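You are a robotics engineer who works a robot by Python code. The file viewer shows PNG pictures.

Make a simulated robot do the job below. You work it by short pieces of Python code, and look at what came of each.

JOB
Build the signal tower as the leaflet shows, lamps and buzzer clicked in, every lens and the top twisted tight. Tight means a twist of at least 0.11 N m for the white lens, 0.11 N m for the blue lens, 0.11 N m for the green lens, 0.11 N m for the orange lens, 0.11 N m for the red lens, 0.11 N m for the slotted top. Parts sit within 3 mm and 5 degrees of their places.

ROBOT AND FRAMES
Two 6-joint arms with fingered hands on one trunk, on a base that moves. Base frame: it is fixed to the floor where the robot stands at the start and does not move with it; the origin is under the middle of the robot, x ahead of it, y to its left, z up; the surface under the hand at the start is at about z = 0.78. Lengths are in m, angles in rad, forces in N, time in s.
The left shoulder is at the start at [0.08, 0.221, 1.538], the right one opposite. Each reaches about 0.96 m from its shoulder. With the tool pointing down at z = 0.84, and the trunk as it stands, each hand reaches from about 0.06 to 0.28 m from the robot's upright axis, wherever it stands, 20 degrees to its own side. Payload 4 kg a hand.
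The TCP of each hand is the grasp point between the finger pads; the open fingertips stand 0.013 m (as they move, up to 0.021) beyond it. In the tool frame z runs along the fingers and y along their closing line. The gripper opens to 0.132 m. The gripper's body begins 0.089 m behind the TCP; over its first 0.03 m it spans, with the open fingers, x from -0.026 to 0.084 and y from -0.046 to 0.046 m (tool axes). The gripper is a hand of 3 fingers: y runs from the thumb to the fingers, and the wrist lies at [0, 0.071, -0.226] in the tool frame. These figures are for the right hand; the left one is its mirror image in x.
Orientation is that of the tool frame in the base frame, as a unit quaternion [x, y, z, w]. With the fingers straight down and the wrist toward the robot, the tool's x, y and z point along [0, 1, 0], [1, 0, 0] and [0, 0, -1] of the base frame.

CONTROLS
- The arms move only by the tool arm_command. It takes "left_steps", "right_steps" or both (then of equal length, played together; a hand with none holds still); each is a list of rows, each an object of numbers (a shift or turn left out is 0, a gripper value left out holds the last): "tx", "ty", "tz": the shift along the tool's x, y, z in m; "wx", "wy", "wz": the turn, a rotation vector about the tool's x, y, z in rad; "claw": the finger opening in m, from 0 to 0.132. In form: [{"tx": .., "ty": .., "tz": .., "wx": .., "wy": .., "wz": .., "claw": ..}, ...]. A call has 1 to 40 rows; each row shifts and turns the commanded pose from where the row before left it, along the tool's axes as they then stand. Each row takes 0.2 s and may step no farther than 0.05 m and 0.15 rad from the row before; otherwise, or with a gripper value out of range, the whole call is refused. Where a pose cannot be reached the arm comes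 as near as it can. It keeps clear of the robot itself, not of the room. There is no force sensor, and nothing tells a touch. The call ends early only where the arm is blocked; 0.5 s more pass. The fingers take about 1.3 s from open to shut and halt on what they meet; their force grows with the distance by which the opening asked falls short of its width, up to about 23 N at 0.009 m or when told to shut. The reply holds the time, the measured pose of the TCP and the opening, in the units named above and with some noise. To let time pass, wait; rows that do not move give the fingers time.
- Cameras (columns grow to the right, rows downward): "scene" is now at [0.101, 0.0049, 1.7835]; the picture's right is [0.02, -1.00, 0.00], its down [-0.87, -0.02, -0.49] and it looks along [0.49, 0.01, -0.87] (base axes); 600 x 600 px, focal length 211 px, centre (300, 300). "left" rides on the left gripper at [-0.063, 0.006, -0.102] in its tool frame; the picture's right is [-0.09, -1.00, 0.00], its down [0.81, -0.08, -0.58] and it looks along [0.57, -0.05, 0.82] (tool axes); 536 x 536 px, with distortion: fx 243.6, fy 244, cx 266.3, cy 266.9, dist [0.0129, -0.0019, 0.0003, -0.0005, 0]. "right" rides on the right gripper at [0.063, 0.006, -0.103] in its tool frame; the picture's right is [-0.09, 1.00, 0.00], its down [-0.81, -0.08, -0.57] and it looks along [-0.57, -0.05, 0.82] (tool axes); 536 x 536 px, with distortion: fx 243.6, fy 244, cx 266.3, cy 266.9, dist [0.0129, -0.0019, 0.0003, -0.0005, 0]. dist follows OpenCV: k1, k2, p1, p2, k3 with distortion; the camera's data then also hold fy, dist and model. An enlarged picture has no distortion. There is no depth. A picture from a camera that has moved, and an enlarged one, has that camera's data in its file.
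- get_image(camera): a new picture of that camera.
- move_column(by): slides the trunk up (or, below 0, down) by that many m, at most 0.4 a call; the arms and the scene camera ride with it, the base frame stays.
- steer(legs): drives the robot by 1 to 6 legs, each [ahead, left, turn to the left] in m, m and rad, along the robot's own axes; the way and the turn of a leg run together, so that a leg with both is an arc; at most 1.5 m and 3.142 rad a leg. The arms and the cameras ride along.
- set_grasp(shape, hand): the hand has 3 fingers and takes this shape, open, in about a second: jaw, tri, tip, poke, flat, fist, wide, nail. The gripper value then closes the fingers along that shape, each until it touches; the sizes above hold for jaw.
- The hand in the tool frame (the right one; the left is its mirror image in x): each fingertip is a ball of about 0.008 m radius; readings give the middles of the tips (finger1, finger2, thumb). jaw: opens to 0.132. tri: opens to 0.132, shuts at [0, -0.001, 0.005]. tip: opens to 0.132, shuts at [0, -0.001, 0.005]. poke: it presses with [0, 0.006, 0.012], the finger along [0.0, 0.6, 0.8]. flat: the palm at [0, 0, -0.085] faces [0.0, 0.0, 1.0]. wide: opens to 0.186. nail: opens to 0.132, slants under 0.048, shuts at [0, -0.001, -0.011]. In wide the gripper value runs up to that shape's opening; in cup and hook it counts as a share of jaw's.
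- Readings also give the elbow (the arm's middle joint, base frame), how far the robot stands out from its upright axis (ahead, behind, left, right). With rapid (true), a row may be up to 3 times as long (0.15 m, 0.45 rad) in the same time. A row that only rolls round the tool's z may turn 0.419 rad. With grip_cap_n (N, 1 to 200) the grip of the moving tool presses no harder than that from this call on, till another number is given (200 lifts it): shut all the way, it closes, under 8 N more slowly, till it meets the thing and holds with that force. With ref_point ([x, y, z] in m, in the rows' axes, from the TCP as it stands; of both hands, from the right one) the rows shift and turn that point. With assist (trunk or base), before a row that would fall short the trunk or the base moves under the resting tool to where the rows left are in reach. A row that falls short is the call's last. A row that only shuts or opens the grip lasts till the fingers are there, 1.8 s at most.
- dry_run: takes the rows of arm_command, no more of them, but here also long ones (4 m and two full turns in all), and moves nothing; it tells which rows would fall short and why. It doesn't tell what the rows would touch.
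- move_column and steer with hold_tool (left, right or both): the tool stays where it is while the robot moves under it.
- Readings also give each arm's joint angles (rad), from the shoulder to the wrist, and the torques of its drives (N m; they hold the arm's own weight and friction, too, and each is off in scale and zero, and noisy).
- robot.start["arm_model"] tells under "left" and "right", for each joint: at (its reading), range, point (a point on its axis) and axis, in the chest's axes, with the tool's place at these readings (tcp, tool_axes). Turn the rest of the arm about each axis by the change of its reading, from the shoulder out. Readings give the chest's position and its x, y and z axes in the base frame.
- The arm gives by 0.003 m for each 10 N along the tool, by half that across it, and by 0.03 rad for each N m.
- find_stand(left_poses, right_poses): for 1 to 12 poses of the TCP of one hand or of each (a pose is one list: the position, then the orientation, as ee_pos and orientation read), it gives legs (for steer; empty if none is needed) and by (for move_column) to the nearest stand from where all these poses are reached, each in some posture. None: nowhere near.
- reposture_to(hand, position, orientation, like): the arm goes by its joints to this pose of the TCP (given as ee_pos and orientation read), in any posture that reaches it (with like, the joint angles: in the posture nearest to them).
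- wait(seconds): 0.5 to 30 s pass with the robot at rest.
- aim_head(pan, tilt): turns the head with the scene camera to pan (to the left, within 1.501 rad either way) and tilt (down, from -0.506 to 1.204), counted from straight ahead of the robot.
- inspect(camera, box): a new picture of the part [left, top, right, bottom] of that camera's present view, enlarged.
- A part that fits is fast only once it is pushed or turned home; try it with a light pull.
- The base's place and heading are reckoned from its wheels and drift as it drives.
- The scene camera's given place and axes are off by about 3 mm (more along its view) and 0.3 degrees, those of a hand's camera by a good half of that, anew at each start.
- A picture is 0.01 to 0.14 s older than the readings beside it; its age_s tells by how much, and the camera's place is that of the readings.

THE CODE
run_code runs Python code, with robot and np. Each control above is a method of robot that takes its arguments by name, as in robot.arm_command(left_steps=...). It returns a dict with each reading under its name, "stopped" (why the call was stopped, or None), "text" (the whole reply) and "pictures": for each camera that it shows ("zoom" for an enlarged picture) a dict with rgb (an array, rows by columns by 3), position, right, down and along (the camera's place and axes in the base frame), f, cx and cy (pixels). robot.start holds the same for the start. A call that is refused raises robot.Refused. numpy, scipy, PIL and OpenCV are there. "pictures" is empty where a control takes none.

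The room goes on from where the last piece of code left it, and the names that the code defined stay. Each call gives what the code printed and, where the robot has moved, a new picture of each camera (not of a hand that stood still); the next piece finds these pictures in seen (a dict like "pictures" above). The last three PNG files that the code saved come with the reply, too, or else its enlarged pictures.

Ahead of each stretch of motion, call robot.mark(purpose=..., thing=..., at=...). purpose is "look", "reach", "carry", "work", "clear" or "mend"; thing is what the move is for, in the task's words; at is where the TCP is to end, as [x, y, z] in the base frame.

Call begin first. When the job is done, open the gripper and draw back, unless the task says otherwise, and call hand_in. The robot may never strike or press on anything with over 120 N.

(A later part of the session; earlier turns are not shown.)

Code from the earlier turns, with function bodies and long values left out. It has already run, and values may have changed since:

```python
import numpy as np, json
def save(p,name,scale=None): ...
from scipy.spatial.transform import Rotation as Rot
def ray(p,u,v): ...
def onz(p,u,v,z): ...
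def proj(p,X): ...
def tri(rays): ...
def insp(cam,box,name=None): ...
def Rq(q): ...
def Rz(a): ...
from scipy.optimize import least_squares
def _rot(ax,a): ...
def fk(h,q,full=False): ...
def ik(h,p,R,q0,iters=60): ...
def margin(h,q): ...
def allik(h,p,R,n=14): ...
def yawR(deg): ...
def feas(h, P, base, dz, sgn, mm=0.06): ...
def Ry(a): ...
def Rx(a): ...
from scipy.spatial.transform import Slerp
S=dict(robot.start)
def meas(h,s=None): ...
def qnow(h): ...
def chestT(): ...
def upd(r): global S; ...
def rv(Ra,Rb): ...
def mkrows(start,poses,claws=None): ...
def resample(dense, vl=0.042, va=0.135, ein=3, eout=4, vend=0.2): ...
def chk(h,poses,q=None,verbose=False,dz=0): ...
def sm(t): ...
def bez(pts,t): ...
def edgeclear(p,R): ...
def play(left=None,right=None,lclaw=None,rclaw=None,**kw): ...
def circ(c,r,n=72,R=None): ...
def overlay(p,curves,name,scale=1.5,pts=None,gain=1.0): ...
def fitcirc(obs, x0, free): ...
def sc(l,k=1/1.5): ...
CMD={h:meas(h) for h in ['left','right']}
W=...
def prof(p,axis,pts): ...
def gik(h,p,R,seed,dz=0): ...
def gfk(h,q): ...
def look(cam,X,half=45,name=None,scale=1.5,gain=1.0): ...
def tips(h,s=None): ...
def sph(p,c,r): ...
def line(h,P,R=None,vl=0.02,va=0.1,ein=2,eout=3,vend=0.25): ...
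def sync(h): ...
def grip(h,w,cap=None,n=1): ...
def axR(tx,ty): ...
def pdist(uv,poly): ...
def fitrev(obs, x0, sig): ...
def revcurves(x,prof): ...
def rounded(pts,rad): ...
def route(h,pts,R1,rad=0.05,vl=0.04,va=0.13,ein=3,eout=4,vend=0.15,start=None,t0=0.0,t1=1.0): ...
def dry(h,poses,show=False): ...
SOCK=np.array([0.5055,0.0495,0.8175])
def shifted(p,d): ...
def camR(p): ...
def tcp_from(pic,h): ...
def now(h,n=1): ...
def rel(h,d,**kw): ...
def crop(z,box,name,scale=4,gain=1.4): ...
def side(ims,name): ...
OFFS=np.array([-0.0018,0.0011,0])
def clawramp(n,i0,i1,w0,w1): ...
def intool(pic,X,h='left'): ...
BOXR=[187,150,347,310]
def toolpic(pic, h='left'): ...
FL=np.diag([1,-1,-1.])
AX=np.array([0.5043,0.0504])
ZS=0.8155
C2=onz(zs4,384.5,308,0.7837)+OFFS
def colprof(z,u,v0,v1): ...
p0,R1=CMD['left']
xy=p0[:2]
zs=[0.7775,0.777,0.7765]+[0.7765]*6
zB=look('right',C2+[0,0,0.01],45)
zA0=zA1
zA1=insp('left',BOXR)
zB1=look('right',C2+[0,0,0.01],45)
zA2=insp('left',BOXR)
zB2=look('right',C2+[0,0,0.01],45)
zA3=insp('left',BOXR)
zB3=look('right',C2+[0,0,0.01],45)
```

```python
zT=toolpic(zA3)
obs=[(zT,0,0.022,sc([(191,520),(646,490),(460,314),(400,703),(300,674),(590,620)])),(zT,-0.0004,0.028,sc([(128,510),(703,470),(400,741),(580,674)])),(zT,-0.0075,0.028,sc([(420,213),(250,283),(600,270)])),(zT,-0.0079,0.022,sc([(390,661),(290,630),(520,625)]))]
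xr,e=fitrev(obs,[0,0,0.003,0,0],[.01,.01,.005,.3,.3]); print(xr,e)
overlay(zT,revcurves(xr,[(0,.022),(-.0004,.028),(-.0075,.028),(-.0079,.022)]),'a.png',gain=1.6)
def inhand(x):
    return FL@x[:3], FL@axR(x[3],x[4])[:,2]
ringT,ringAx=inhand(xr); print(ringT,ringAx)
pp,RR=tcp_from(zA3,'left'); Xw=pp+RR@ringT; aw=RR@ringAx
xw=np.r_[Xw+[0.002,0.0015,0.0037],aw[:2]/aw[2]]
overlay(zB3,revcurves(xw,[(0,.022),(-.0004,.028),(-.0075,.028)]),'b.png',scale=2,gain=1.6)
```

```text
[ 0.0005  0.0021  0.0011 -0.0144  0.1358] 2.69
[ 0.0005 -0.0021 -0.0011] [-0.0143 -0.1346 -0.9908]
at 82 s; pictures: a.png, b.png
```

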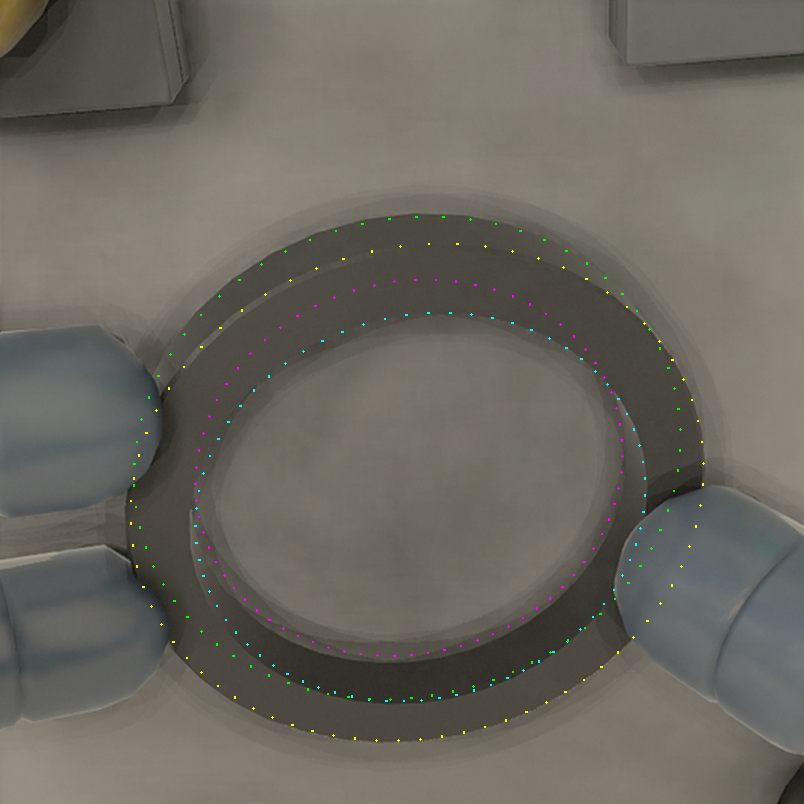

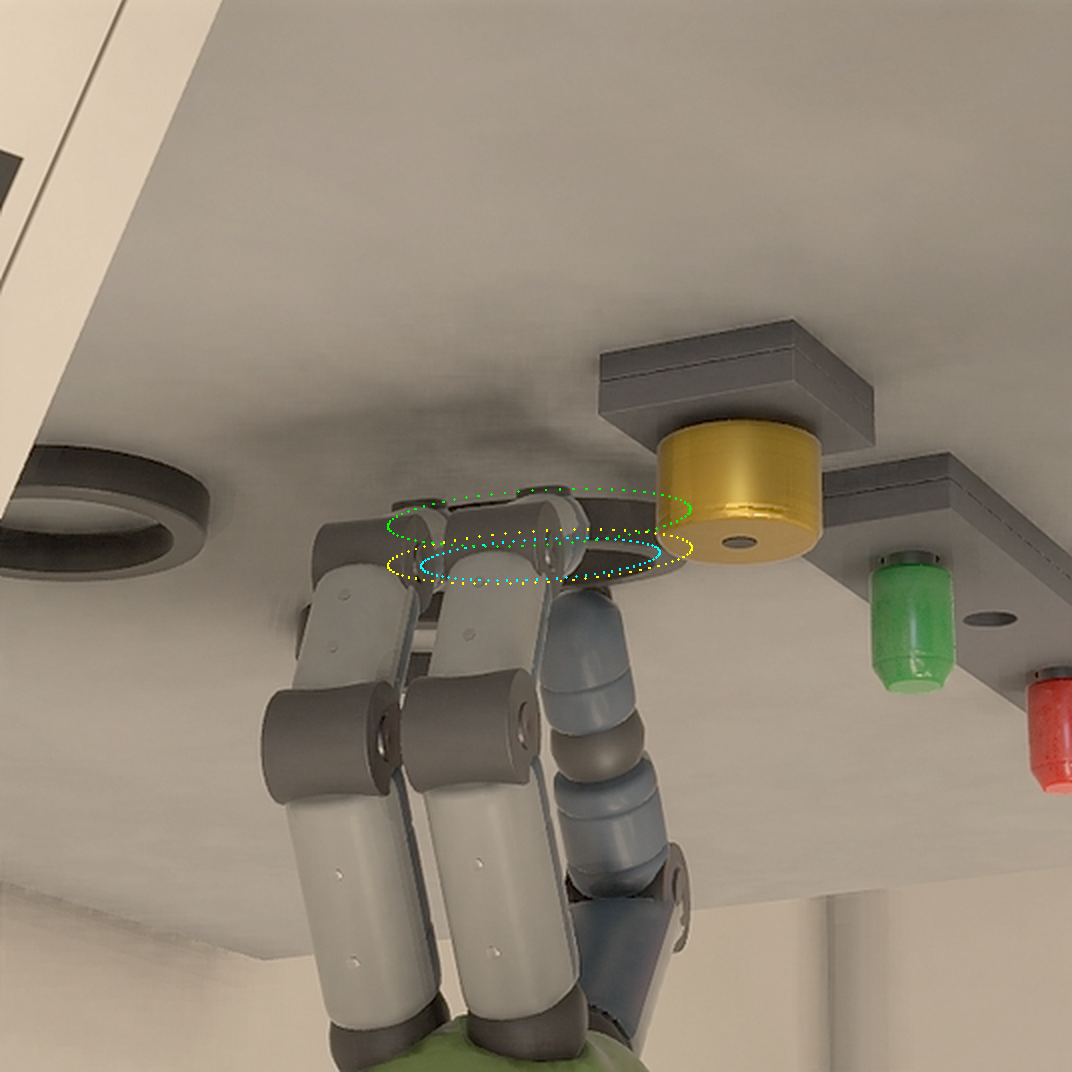

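```python
def level(yaw,axT):
    # orientation with the given heading that makes the tool-fixed axis axT point straight up
    a=np.array(axT)/np.linalg.norm(axT); b=np.array([0,0,-1.]); v=np.cross(a,b); s=np.linalg.norm(v)
    return yawR(yaw)@Rot.from_rotvec(v/(s+1e-12)*np.arcsin(s)).as_matrix()
ringAx=np.array([-0.01,-0.14,-0.99])
Rr=level(-150,ringAx); print(Rr@ringAx)
Pa=np.r_[AX,ZS+0.005+0.004+0.008]-Rr@ringT; print(Pa)
robot.mark(purpose='carry',thing='ring',at=(Pa-[0,0,0.018]).tolist())
p0=CMD['left'][0]
poses=route('left',[np.r_[p0[:2],0.872],np.r_[Pa[:2],0.872],Pa],Rr,rad=[0.035,0.02],vl=0.03,eout=5,vend=0.1)
chk('left',poses)
if dry('left',poses):
    r=play(left=poses)
    print(S['left_fingertips'])
    zA=insp('left',BOXR); overlay(zA,[],'a.png',gain=1.6)
    zB=look('right',SOCK+[0,0,0.005],55,'b.png',gain=1.6)
```

```text
[0.     0.     0.9999]
[0.5023 0.0499 0.8311]
chk left: n=17 margin 0.246 err 0.0000 maxdq 0.11 elbow z 1.013 qend [-0.95 -0.29  2.05 -0.83 -1.63 -1.78]
left at [0.5028 0.0475 0.8293] err mm [ 0.5 -2.4 -1.8] rot err [-0.0064 -0.0018  0.0037] w 0.0426 t 86.0
[[-0.0123, 0.0296, -0.0096], [0.0125, 0.0302, -0.0096], [0.0004, -0.029, -0.0132]]
at 86 s; pictures: scene, left, a.png, b.png
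```

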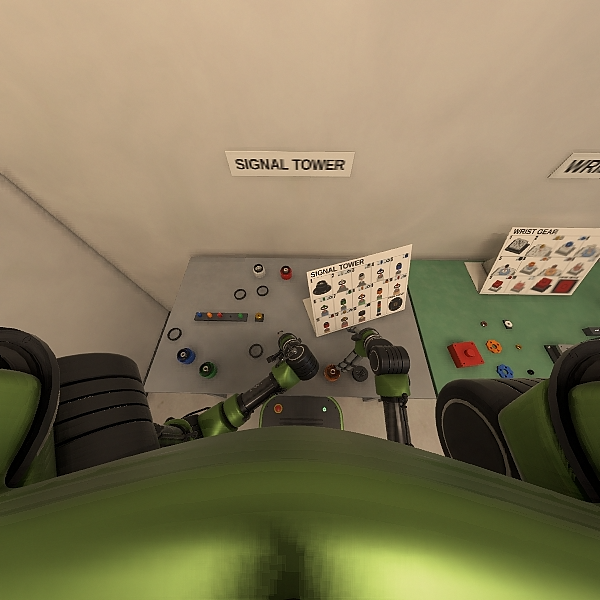

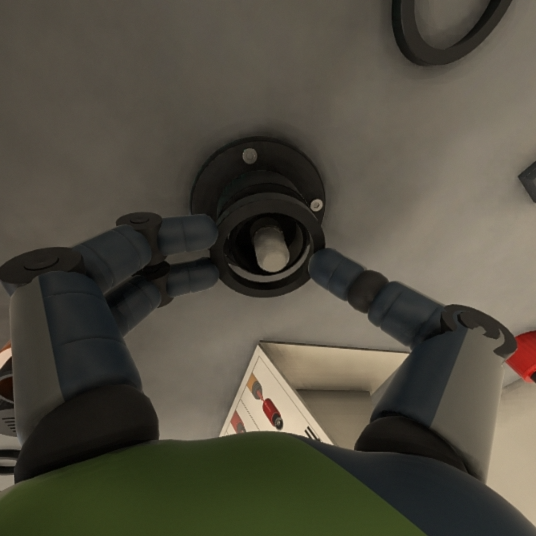

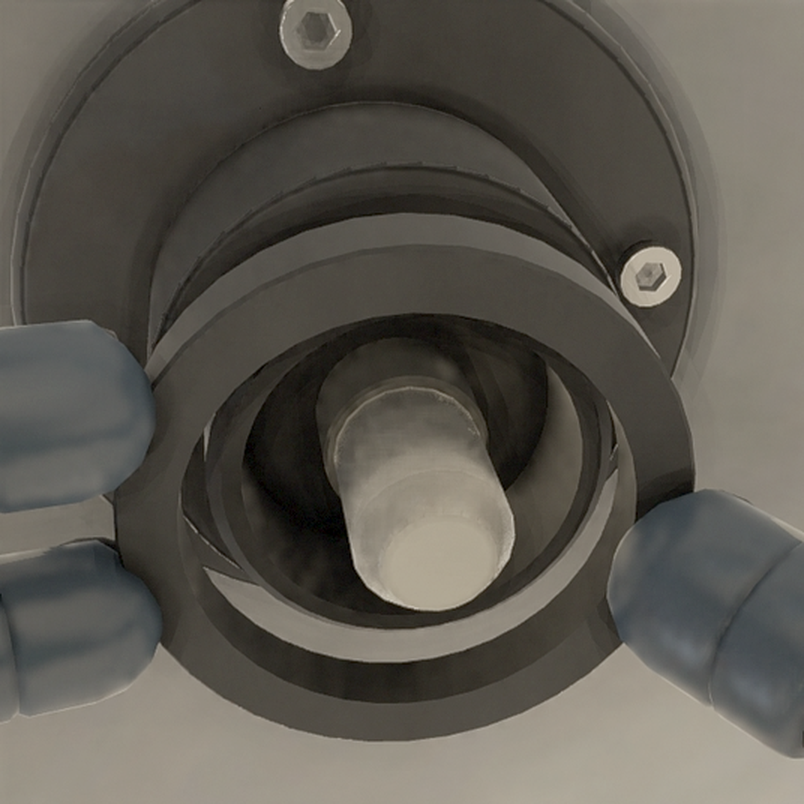

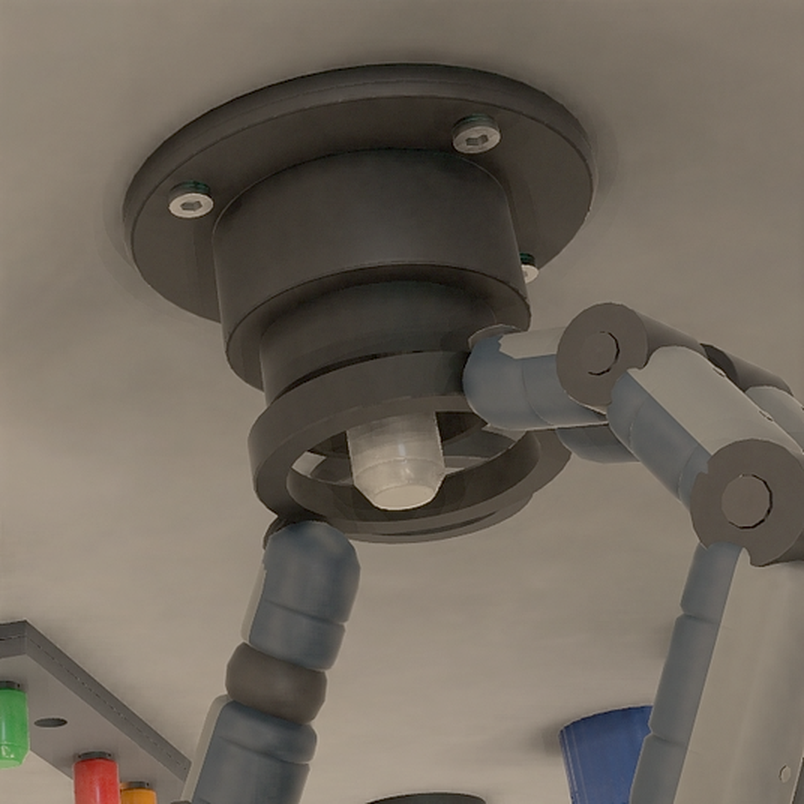

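```python
def fitmulti(obs,objs,sigs,shiftpics=(),shift0=(0.0,0.0,0.0),verbose=False):
    # obs: (pic,obj index,h,r,[uv]) ; r=0 -> point on axis; r=(dx,dy) -> point off axis
    x0=np.array(objs,float); sg=np.array(sigs,float); n=len(objs); ids=[id(p) for p in shiftpics]
    def un(d): return x0+d[:5*n].reshape(n,5)*sg, np.array(shift0)+d[5*n:]*0.005
    def res(d,split=False):
        X,sh=un(d); out=[d]
        for p,i,h,r,uv in obs:
            q=shifted(p,sh) if id(p) in ids else p; x=X[i]; R=axR(x[3],x[4])
            if isinstance(r,tuple): out.append((proj(q,x[:3]+R@np.array([r[0],r[1],h]))[0]-uv[0])*1.5)
            elif r==0: out.append(proj(q,x[:3]+R[:,2]*h)[0]-uv[0])
            else: out.append(pdist(np.array(uv,float),proj(q,circ(x[:3]+R[:,2]*h,r,120,R))))
        return out if split else np.concatenate(out)
    s=least_squares(res,np.zeros(5*n+3),loss='soft_l1',f_scale=2.0); X,sh=un(s.x)
    if verbose:
        for o,r_ in zip(obs,res(s.x,True)[1:]): print(o[1:4],np.round(r_,1))
    print('rms',round(float(np.sqrt(np.mean(s.fun[5*n+3:]**2))),2),'shift',sh)
    return X,sh
a_=0.0262
obs=[(zA,0,-0.0305,(-a_,a_),sc([(315,31)])),(zA,0,-0.0305,(a_,a_),sc([(651,276)])),(zA,0,0.022,0,sc([(440,563)])),(zA,0,-0.009,0.028,sc([(400,164),(250,222),(560,220)])),
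(zA,0,0.005,0.018,sc([(243,480),(580,470),(400,612)])),(zA,0,0.0038,0.0217,sc([(207,470),(600,460),(410,629)])),
(zA,1,0,0.0222,sc([(181,510),(636,490),(440,314),(395,702)])),(zA,1,-0.0004,0.028,sc([(116,510),(693,470),(390,741)])),(zA,1,-0.0076,0.028,sc([(410,213)])),(zA,1,-0.008,0.0222,sc([(385,662)])),
(zB,0,-0.0305,(a_,-a_),sc([(190,204)])),(zB,0,-0.0305,(-a_,-a_),sc([(476,137)])),(zB,0,0.022,0,sc([(403,496)])),(zB,0,-0.009,0.028,sc([(225,350),(529,310),(380,267)])),
(zB,1,0,0.0222,sc([(287,481),(400,413),(400,520)])),(zB,1,-0.0004,0.028,sc([(253,478),(400,398),(400,535)])),(zB,1,-0.0076,0.028,sc([(249,440),(400,354)]))]
X,sh=fitmulti(obs,[np.r_[AX,ZS,0,0],np.r_[AX,ZS+0.017,0,0]],[[.01,.01,.01,.003,.003],[.01,.01,.01,.1,.1]],[zB],verbose=True)
print(X,(X[1]-X[0])[:3]*1000)
RP=[(0,.0222),(-.0004,.028),(-.0076,.028),(-.008,.0222)]
overlay(shifted(zB,sh),revcurves(X[1],RP)+revcurves(X[0],[(.0038,.0217),(-.009,.028),(.022,.0052)]),'b.png',gain=1.6)
overlay(zA,revcurves(X[1],RP)+revcurves(X[0],[(.0038,.0217),(-.009,.028),(.022,.0052)]),'a.png',gain=1.6)
```

```text
(0, -0.0305, (-0.0262, 0.0262)) [-0.1  1. ]
(0, -0.0305, (0.0262, 0.0262)) [ 0.  -0.4]
(0, 0.022, 0) [0.5 0.6]
(0, -0.009, 0.028) [ 1.4 -3.5 -0.3]
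(0, 0.005, 0.018) [-0.2  1.5  1.3]
(0, 0.0038, 0.0217) [-0.4 -5.4  0.2]
(1, 0, 0.0222) [-1.3 -0.2 -1.  -1. ]
(1, -0.0004, 0.028) [ 0.5 -0.7 -0.2]
(1, -0.0076, 0.028) [2.7]
(1, -0.008, 0.0222) [3.1]
(0, -0.0305, (0.0262, -0.0262)) [-0.8  0.8]
(0, -0.0305, (-0.0262, -0.0262)) [-0.4  0.3]
(0, 0.022, 0) [0.1 0.4]
(0, -0.009, 0.028) [-0.  -1.4 -1.6]
(1, 0, 0.0222) [-0.   0.5 -0.8]
(1, -0.0004, 0.028) [ 1.  -1.7  2.2]
(1, -0.0076, 0.028) [-0.3  1.1]
rms 1.47 shift [-0.0022 -0.0022 -0.0043]
[[ 0.5058  0.049   0.8133  0.0017 -0.0002]
 [ 0.5033  0.0487  0.8307 -0.0476 -0.0209]] [-2.4591 -0.3104 17.3485]
at 86 s; pictures: b.png, a.png
```

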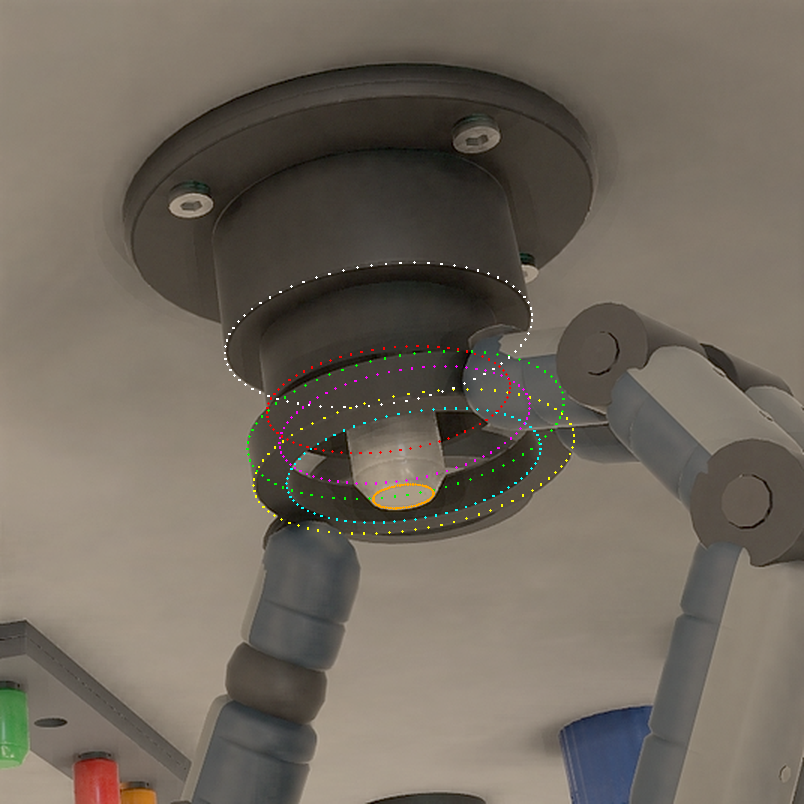

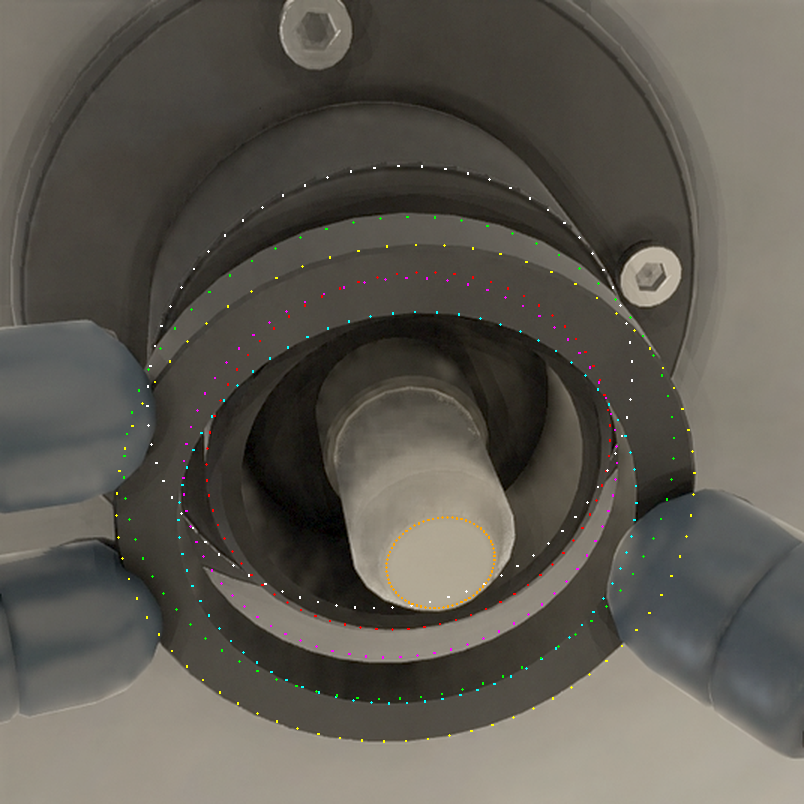

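```python
def correct(h,Xobj,Xtgt,pic,dz):
    # new commanded pose that makes the object upright and puts it on the target's axis, dz higher
    pc,Rc=tcp_from(pic,h); a=axR(Xobj[3],Xobj[4]); Q=a.T
    v=Xobj[:3]-pc
    newp=np.r_[Xtgt[:2],Xobj[2]+dz]-Q@v
    return CMD[h][0]+(newp-pc),Q@CMD[h][1]
P1,R1=correct('left',X[1],X[0],zA,-0.002); print(P1-CMD['left'][0])
poses=line('left',P1,R1,vl=0.002,va=0.03,ein=1,eout=1,vend=1)+[(P1-[0,0,d],R1) for d in (0.0005,0.0015,0.003,0.005,0.007,0.008)]
r=play(left=poses)
print(S['left_fingertips'],S['left_joint torques'])
zA=insp('left',BOXR); overlay(zA,[],'a.png',gain=1.6)
zB=look('right',SOCK+[0,0,0.005],55,'b.png',gain=1.6)
```

```text
[ 0.0024  0.0003 -0.002 ]
left at [0.5052 0.0494 0.82  ] err mm [ 0.5 -0.8 -1.1] rot err [-0.006  -0.0049 -0.0007] w 0.0423 t 87.9
[[-0.0123, 0.0296, -0.0096], [0.0125, 0.0302, -0.0096], [0.0004, -0.029, -0.0132]] [0.06, 2.38, 1.73, 8.17, -0.44, 0.48, 0.04]
at 88 s; pictures: scene, left, a.png, b.png
```

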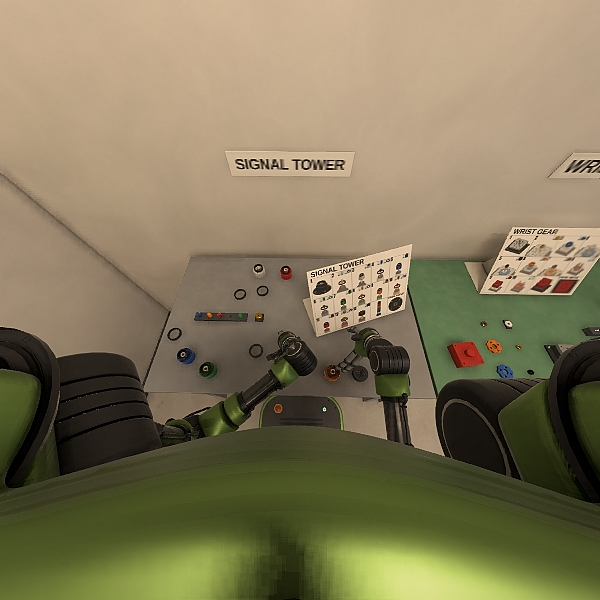

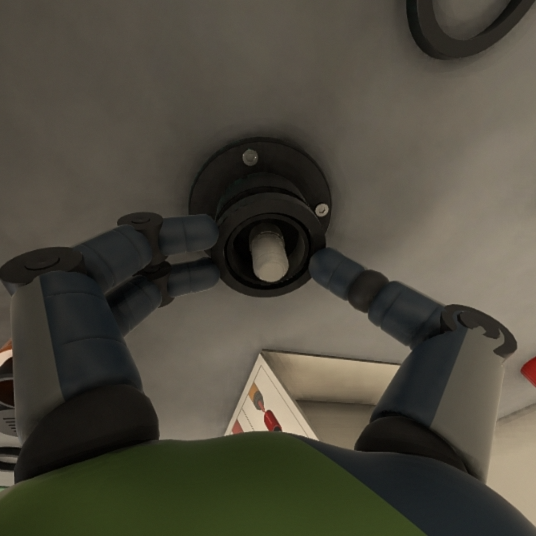

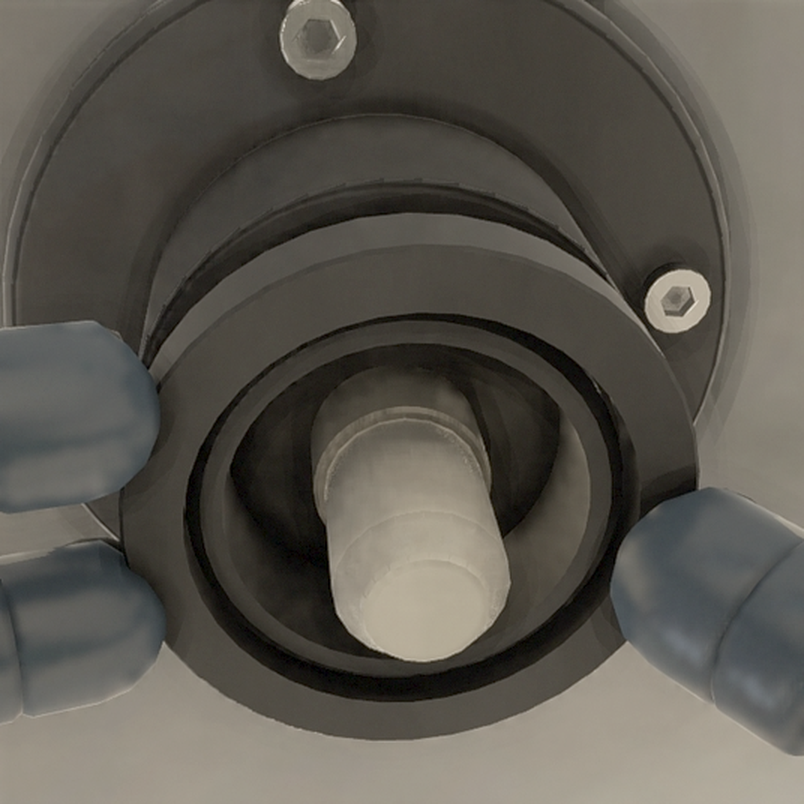

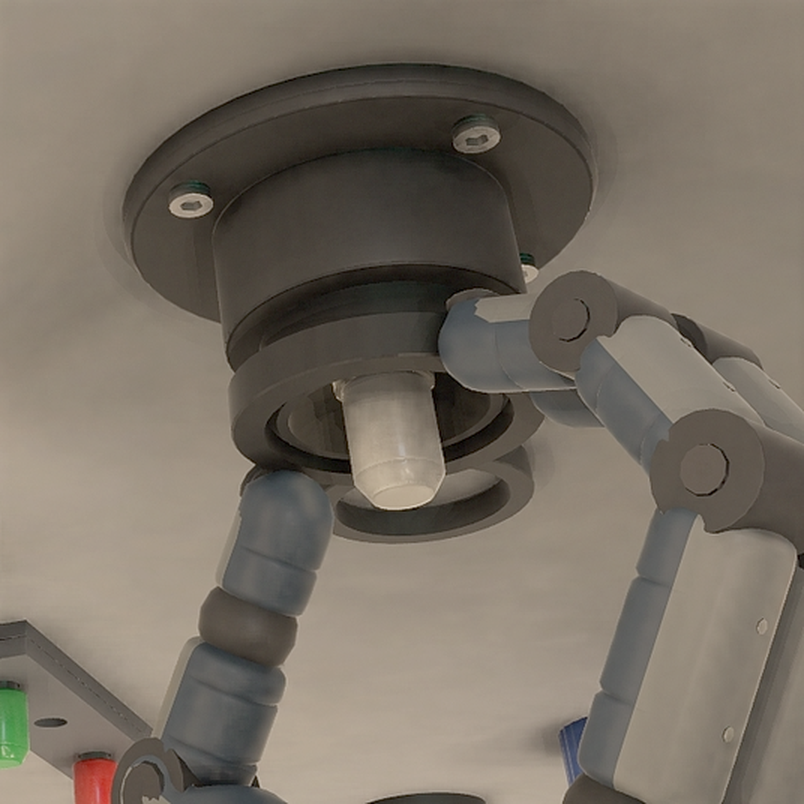

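```python
r=rel('left',[0,0,-8.3],vl=0.004)
print(S['left_joint torques'])
zB=look('right',SOCK+[0,0,0.005],55)
RINGSEAT0=(CMD['left'][0].copy(),CMD['left'][1].copy())
robot.mark(purpose='clear',thing='ring',at=(CMD['left'][0]+[0,0,0.06]).tolist())
p0,R0=CMD['left']
poses=[(p0,R0)]*3+line('left',p0+[0,0,0.062],yawR(-150),vl=0.02,ein=4)
r=play(left=poses,lclaw=[0.056],grip_cap_n=200)
r=upd(robot.set_grasp(shape='jaw',hand='left'))
zB2=look('right',SOCK+[0,0,0.005],55)
side([crop(z,(60,20,460,420),None,2,1.6) for z in (zB,zB2)],'b.png')
```

```text
left at [0.5053 0.0487 0.8125] err mm [ 0.6 -1.5 -0.3] rot err [-0.006  -0.0049 -0.0007] w 0.0423 t 89.2
[0.0, 2.29, 1.36, 7.6, -0.17, 0.31, 0.05]
left at [0.506  0.0485 0.8736] err mm [ 1.3 -1.7 -1.2] rot err [-0.0055 -0.0015 -0.0028] w 0.0566 t 92.4
at 93 s; pictures: scene, left, b.png
```

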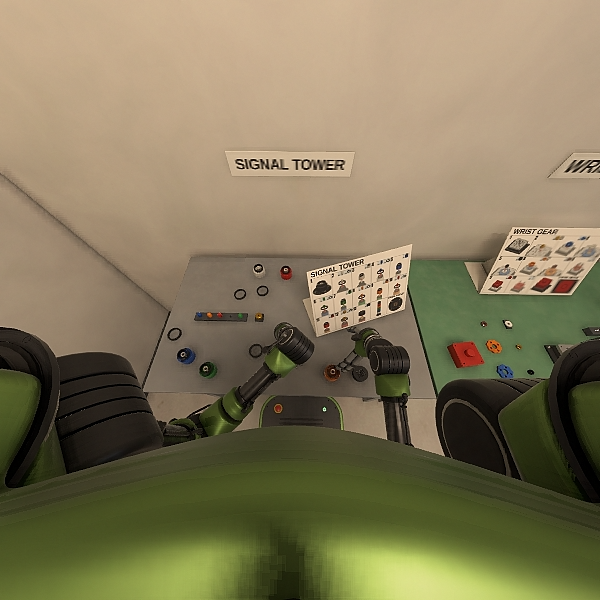

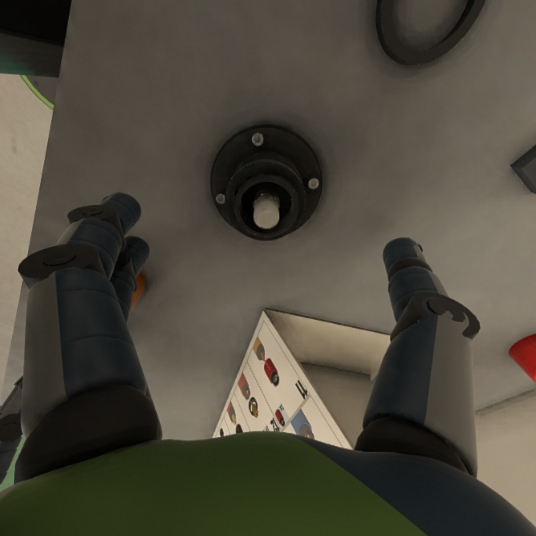

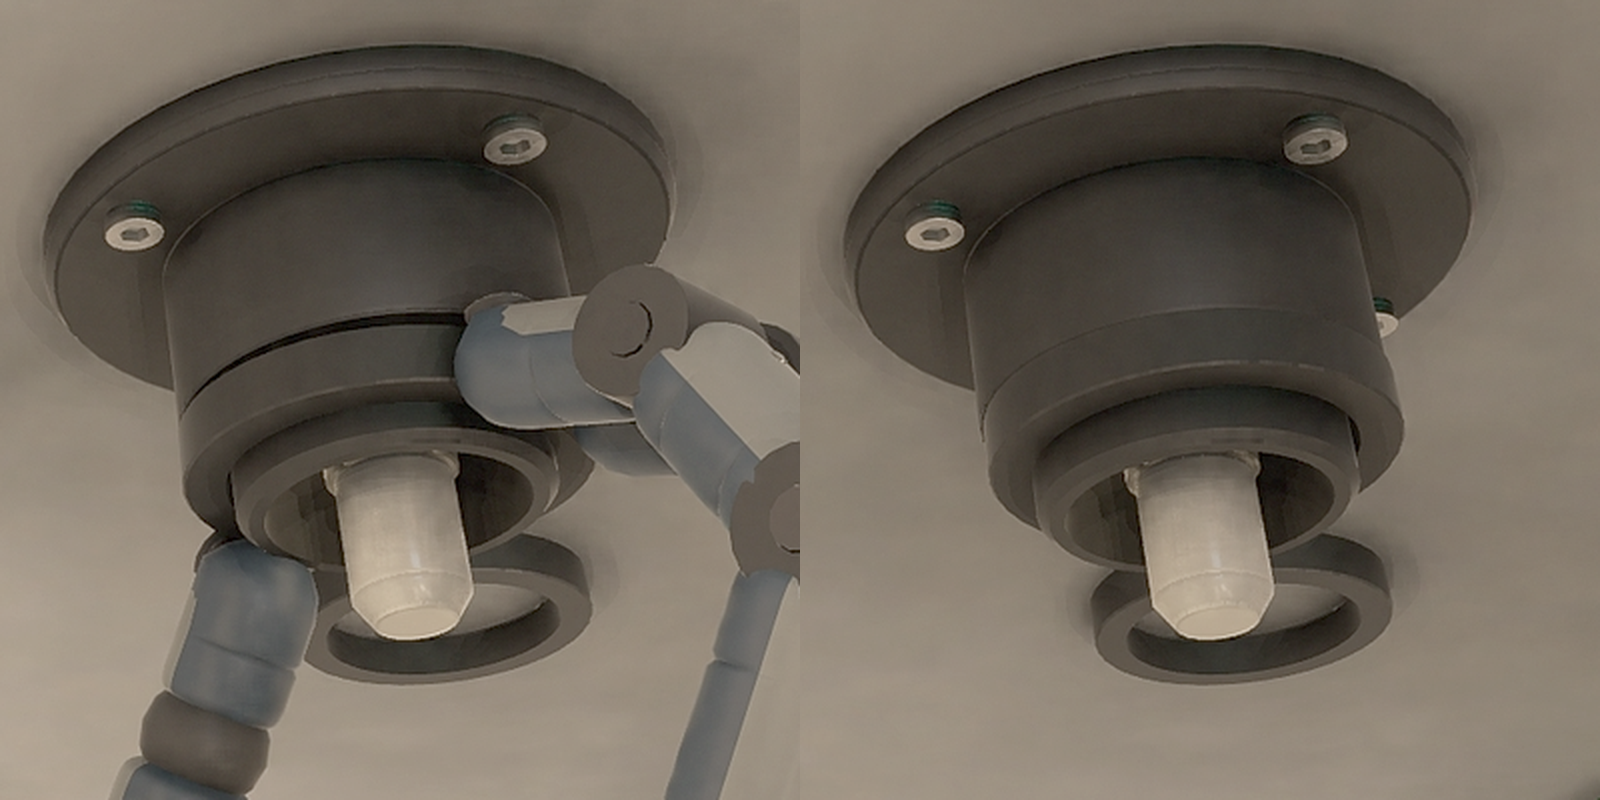

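```python
Lc=W['white']+OFFS; Rg=yawR(-145)
Pa=np.r_[Lc[:2],0.855]
robot.mark(purpose='reach',thing='white lens',at=[float(Pa[0]),float(Pa[1]),0.802])
poses=route('left',[np.r_[Pa[:2],0.885],Pa],Rg,rad=0.06)
q=chk('left',poses); chk('left',[(np.r_[Lc[:2],0.802],Rg)],q)
if dry('left',poses+line('left',np.r_[Lc[:2],0.802],Rg)[-1:]):
    r=play(left=poses,lclaw=clawramp(len(poses),1,6,0.132,0.076))
    zA=insp('left',BOXR); overlay(zA,[circ(np.r_[Lc[:2],0.8205],0.009),circ(np.r_[Lc[:2],0.8255],0.018),circ(np.r_[Lc[:2],0.7755],0.028)],'a.png',gain=1.3)
```

```text
chk left: n=15 margin 0.326 err 0.0000 maxdq 0.15 elbow z 1.014 qend [-0.07  0.64  0.94 -0.48 -1.06 -2.34]
chk left: n=1 margin 0.661 err 0.0000 maxdq 0.24 elbow z 1.127 qend [-0.07  0.69  0.7  -0.54 -0.89 -2.22]
left at [0.9133 0.2127 0.8533] err mm [ 1.4 -2.6 -1.7] rot err [-0.0054 -0.0017 -0.0005] w 0.0754 t 96.8
at 97 s; pictures: scene, left, a.png
```

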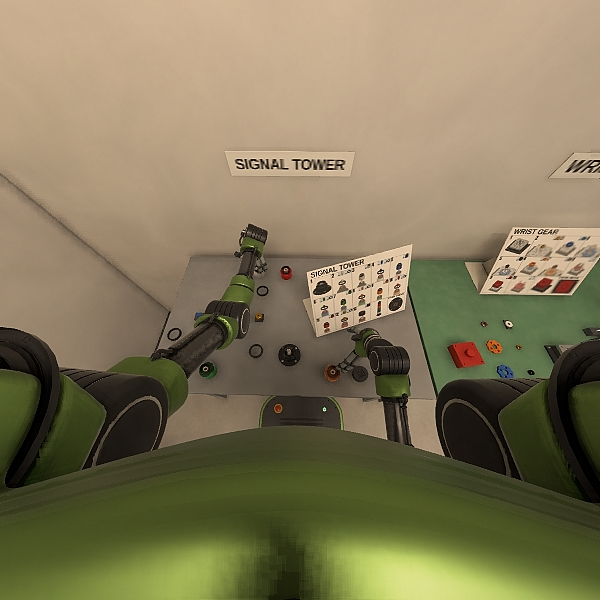

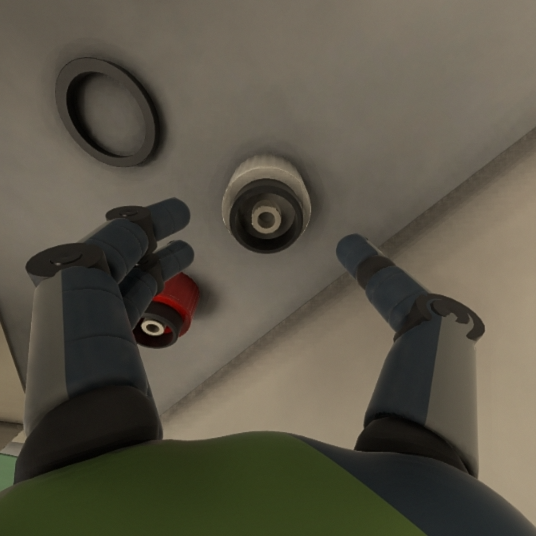

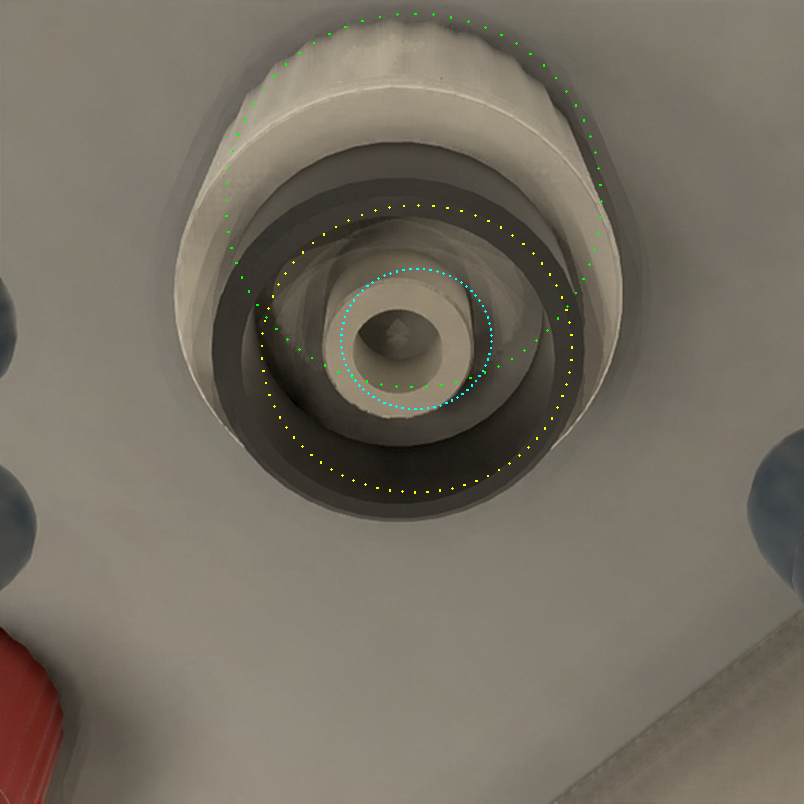

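```python
def lensobs(z,i,d):
    key=dict(hole=(0,0.0053),sock=(0,0.009),rimin=(0.005,0.018),rimout=(0.0038,0.0217),neckb=(-0.009,0.0217),sh=(-0.0098,0.028),bot=(-0.045,0.028))
    return [(z,i)+key[n]+(sc(v),) for n,v in d.items()]
obs=lensobs(zA,0,dict(hole=[(352,351),(442,351),(397,309),(397,393)],rimin=[(242,360),(553,360),(397,216),(397,503)],rimout=[(212,350),(584,350),(397,178),(397,521)],neckb=[(397,142)],sh=[(175,295),(623,295),(397,84)],bot=[(397,20)]))
X,_=fitmulti(obs,[np.r_[Lc[:2],0.8205,0,0]],[[.01,.01,.003,.003,.003]],verbose=True); print(X)
def gotograsp(h,pic,Xobj,tgt,z,vl=0.02,claw=None):
    v=intool(pic,Xobj[:3],h); R0=CMD[h][1]; print('in tool',v)
    d=R0@np.array([v[0]-tgt[0],v[1]-tgt[1],0]); P=CMD[h][0]+d; P[2]=z
    p0=CMD[h][0]
    poses=resample([(bez([p0,np.r_[P[:2],0.6*p0[2]+0.4*z],P],t),R0) for t in np.linspace(0,1,21)],vl,0.1,2,3,0.2)
    return play(**{h:poses,h[0]+'claw':claw})
r=gotograsp('left',zA,X[0],(0.0005,-0.0003),0.803)
r=grip('left',0.0,cap=200)
zA=insp('left',BOXR); overlay(zA,[],'a.png',gain=1.3)
```

```text
(0, 0, 0.0053) [ 0.9 -0.2  0.1  1. ]
(0, 0.005, 0.018) [-0.  -0.3 -0.3  0.5]
(0, 0.0038, 0.0217) [-0.6 -0.3 -0.4 -0.8]
(0, -0.009, 0.0217) [0.9]
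(0, -0.0098, 0.028) [-0.5  0.6 -0. ]
(0, -0.045, 0.028) [0.4]
rms 0.54 shift [0. 0. 0.]
[[ 0.9106  0.2134  0.8218  0.0004 -0.0016]]
in tool [-0.002   0.0008  0.0336]
left at [0.9119 0.2177 0.8029] err mm [ 2.3  1.  -0.1] rot err [-0.0054 -0.0017 -0.0005] w 0.0754 t 98.1
left grip w 0.0482 tips [[-0.0119, 0.032, 0.0052], [0.0121, 0.0328, 0.0053], [-0.0001, -0.0306, 0.0024]] at [0.9114 0.2163 0.8022] err [ 1.8 -0.4 -0.8] t 99.9
at 100 s; pictures: scene, left, a.png
```

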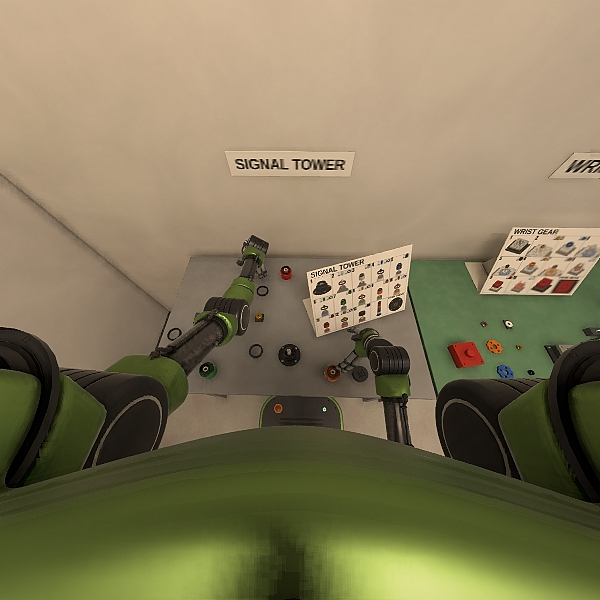

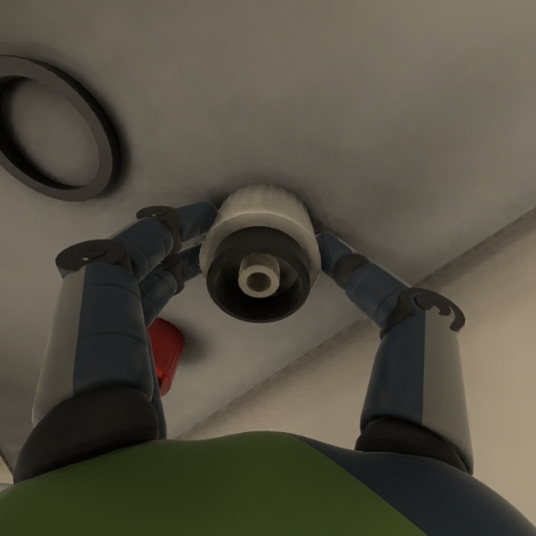

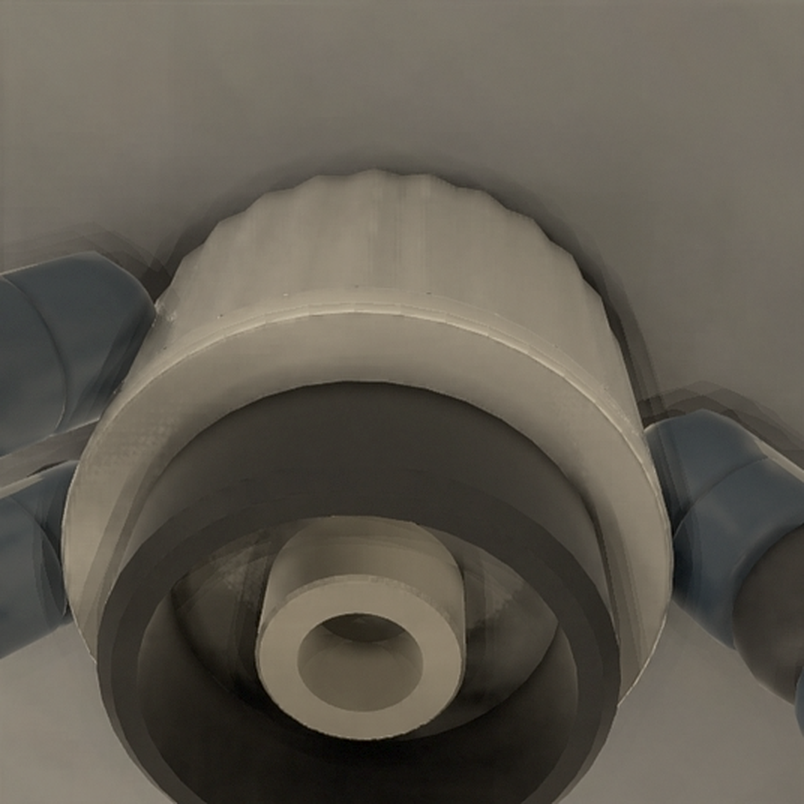

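```python
BOXL=[182,165,342,325]
zA=insp('left',BOXL); overlay(zA,[],'a.png',gain=1.3)
def yawrange(h,P,y0,dz=0,mm=0.04,seed=None):
    q0,e=gik(h,np.array(P),yawR(y0),seed if seed is not None else ([-0.8,-0.28,2.1,-0.6,-1.6,-1.9] if h=='left' else [-0.8,-0.28,2.1,-0.6,-1.6,-1.9]),dz); out=[]
    if e>1e-3: return None
    for s in (-1,1):
        q=q0;y=y0
        while True:
            q2,e=gik(h,np.array(P),yawR(y+2*s),q,dz)
            if e>1e-3 or margin(h,q2)<mm or abs(y-y0)>170: break
            q=q2;y+=2*s
        out.append((y,np.round(q,2).tolist()))
    return out
for z_ in [0.842,0.885,0.93]:
    for dz in [0,0.1,0.2]: print(z_,dz,yawrange('left',np.r_[AX,z_],-175,dz))
```

```text
0.842 0 [(-207, [-0.64, -0.41, 2.2, -0.12, -1.1, -2.96]), (-121, [-0.83, -0.19, 2.02, -0.73, -1.96, -1.53])]
0.842 0.1 [(-207, [-0.64, -0.4, 1.9, -0.15, -0.81, -2.91]), (-97, [-0.79, -0.12, 1.67, -0.58, -1.96, -1.02])]
0.842 0.2 [(-209, [-0.63, -0.32, 1.54, -0.15, -0.53, -2.91]), (-3, [-0.5, 0.03, 1.21, 0.3, -1.87, 0.44])]
0.885 0 [(-205, [-0.65, -0.39, 2.31, -0.14, -1.24, -2.93]), (-131, [-0.84, -0.19, 2.16, -0.75, -1.95, -1.74])]
0.885 0.1 [(-207, [-0.64, -0.42, 2.04, -0.13, -0.93, -2.93]), (-109, [-0.81, -0.16, 1.83, -0.66, -1.95, -1.26])]
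0.885 0.2 [(-209, [-0.63, -0.37, 1.71, -0.13, -0.65, -2.94]), (-75, [-0.73, -0.04, 1.42, -0.39, -1.96, -0.62])]
0.93 0 [(-205, [-0.65, -0.35, 2.42, -0.14, -1.39, -2.95]), (-139, [-0.84, -0.17, 2.28, -0.77, -1.96, -1.94])]
0.93 0.1 [(-207, [-0.64, -0.42, 2.17, -0.12, -1.06, -2.95]), (-119, [-0.83, -0.18, 1.99, -0.72, -1.95, -1.48])]
0.93 0.2 [(-207, [-0.64, -0.4, 1.86, -0.15, -0.78, -2.9]), (-93, [-0.78, -0.1, 1.62, -0.55, -1.96, -0.94])]
at 100 s; pictures: a.png
```

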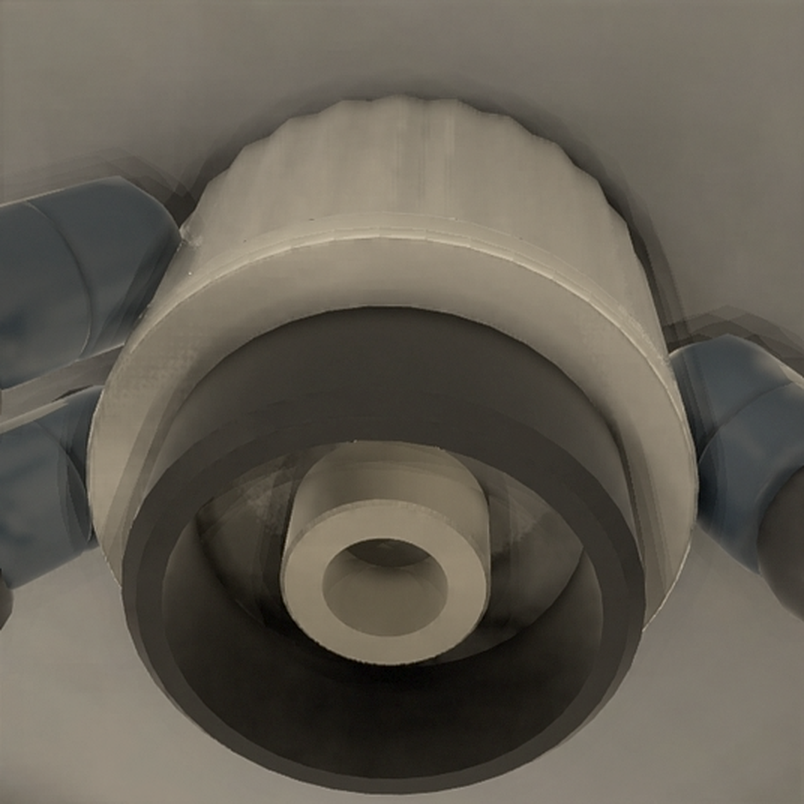

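```python
zT=toolpic(zA)
obs=lensobs(zT,0,dict(hole=[(322,587),(447,587),(385,538),(385,636)],rimin=[(161,615),(604,615),(385,441),(385,779)],rimout=[(122,595),(646,595),(385,794)],neckb=[(388,306)],sh=[(87,480),(697,490),(388,230)],bot=[(397,96)]))
X,_=fitmulti(obs,[[0,-0.003,0.018,0,0]],[[.01,.01,.003,.05,.05]],verbose=True); print(X)
lensT,lensAx=inhand(X[0]); print(lensT,lensAx)
botT=lensT-0.045*lensAx; print('bottom in tool',botT)
AX=np.array([0.5047,0.0504])
R1=level(-134,lensAx); R2=level(-127,lensAx)
Ph=np.r_[AX,0.8375+0.016]-R1@botT; Pa=np.r_[AX,ZS+0.005+0.004]-R2@botT
robot.mark(purpose='carry',thing='white lens',at=(Pa-[0,0,0.01]).tolist())
p0,R0=CMD['left']
def route2(h,pts,Rs,rad,**kw):
    # like route, but the turn to Rs[0] is made on the way and the turn to Rs[1] on the last leg down
    p0,R0=CMD[h]; P=rounded([p0]+list(pts),rad)
    hs=np.r_[0,np.cumsum(np.linalg.norm(np.diff(P[:,:2],axis=0),axis=1))]; hs/=hs[-1]
    s1=Slerp([0,1],Rot.from_matrix([R0,Rs[0]])); dQ=Rot.from_matrix(Rs[1]@Rs[0].T).as_rotvec()
    dn=[]
    for p,t in zip(P,hs):
        u=np.clip((pts[-2][2]-p[2])/(pts[-2][2]-pts[-1][2]),0,1) if t>0.6 else 0
        dn.append((p,Rot.from_rotvec(dQ*u).as_matrix()@s1(float(min(t,1))).as_matrix()))
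    a=dict(vl=0.04,va=0.13,ein=3,eout=5,vend=0.1); a.update(kw)
    return resample(dn,**a)
poses=route2('left',[np.r_[p0[:2],Ph[2]],Ph,Pa],[R1,R2],[0.05,0.014])
chk('left',poses); print(Ph,Pa)
if dry('left',poses):
    r=play(left=poses)
    zA=insp('left',[172,135,362,325]); overlay(zA,[],'a.png',gain=1.4)
    zB=look('right',SOCK+[0,0,0.02],65,'b.png',gain=1.5)
```

```text
(0, 0, 0.0053) [ 0.7  0.  -0.2  1. ]
(0, 0.005, 0.018) [ 0.9  1.1 -0.9  1.2]
(0, 0.0038, 0.0217) [-1.4 -0.5 -0.6]
(0, -0.009, 0.0217) [2.]
(0, -0.0098, 0.028) [-1.5 -2.   1. ]
(0, -0.045, 0.028) [0.1]
rms 1.11 shift [0. 0. 0.]
[[ 0.0026 -0.0035  0.0203  0.0063 -0.0304]]
[ 0.0026  0.0035 -0.0203] [ 0.0063  0.0304 -0.9995]
bottom in tool [0.0023 0.0021 0.0247]
chk left: n=17 margin 0.117 err 0.0000 maxdq 0.21 elbow z 1.013 qend [-0.8  -0.21  2.08 -0.7  -1.89 -1.63]
[0.5049 0.0542 0.8781] [0.5045 0.0542 0.8491]
left at [0.5053 0.053  0.8473] err mm [ 0.8 -1.2 -1.8] rot err [-0.0016 -0.0012  0.0004] w 0.048 t 104.1
at 104 s; pictures: scene, left, a.png, b.png
```

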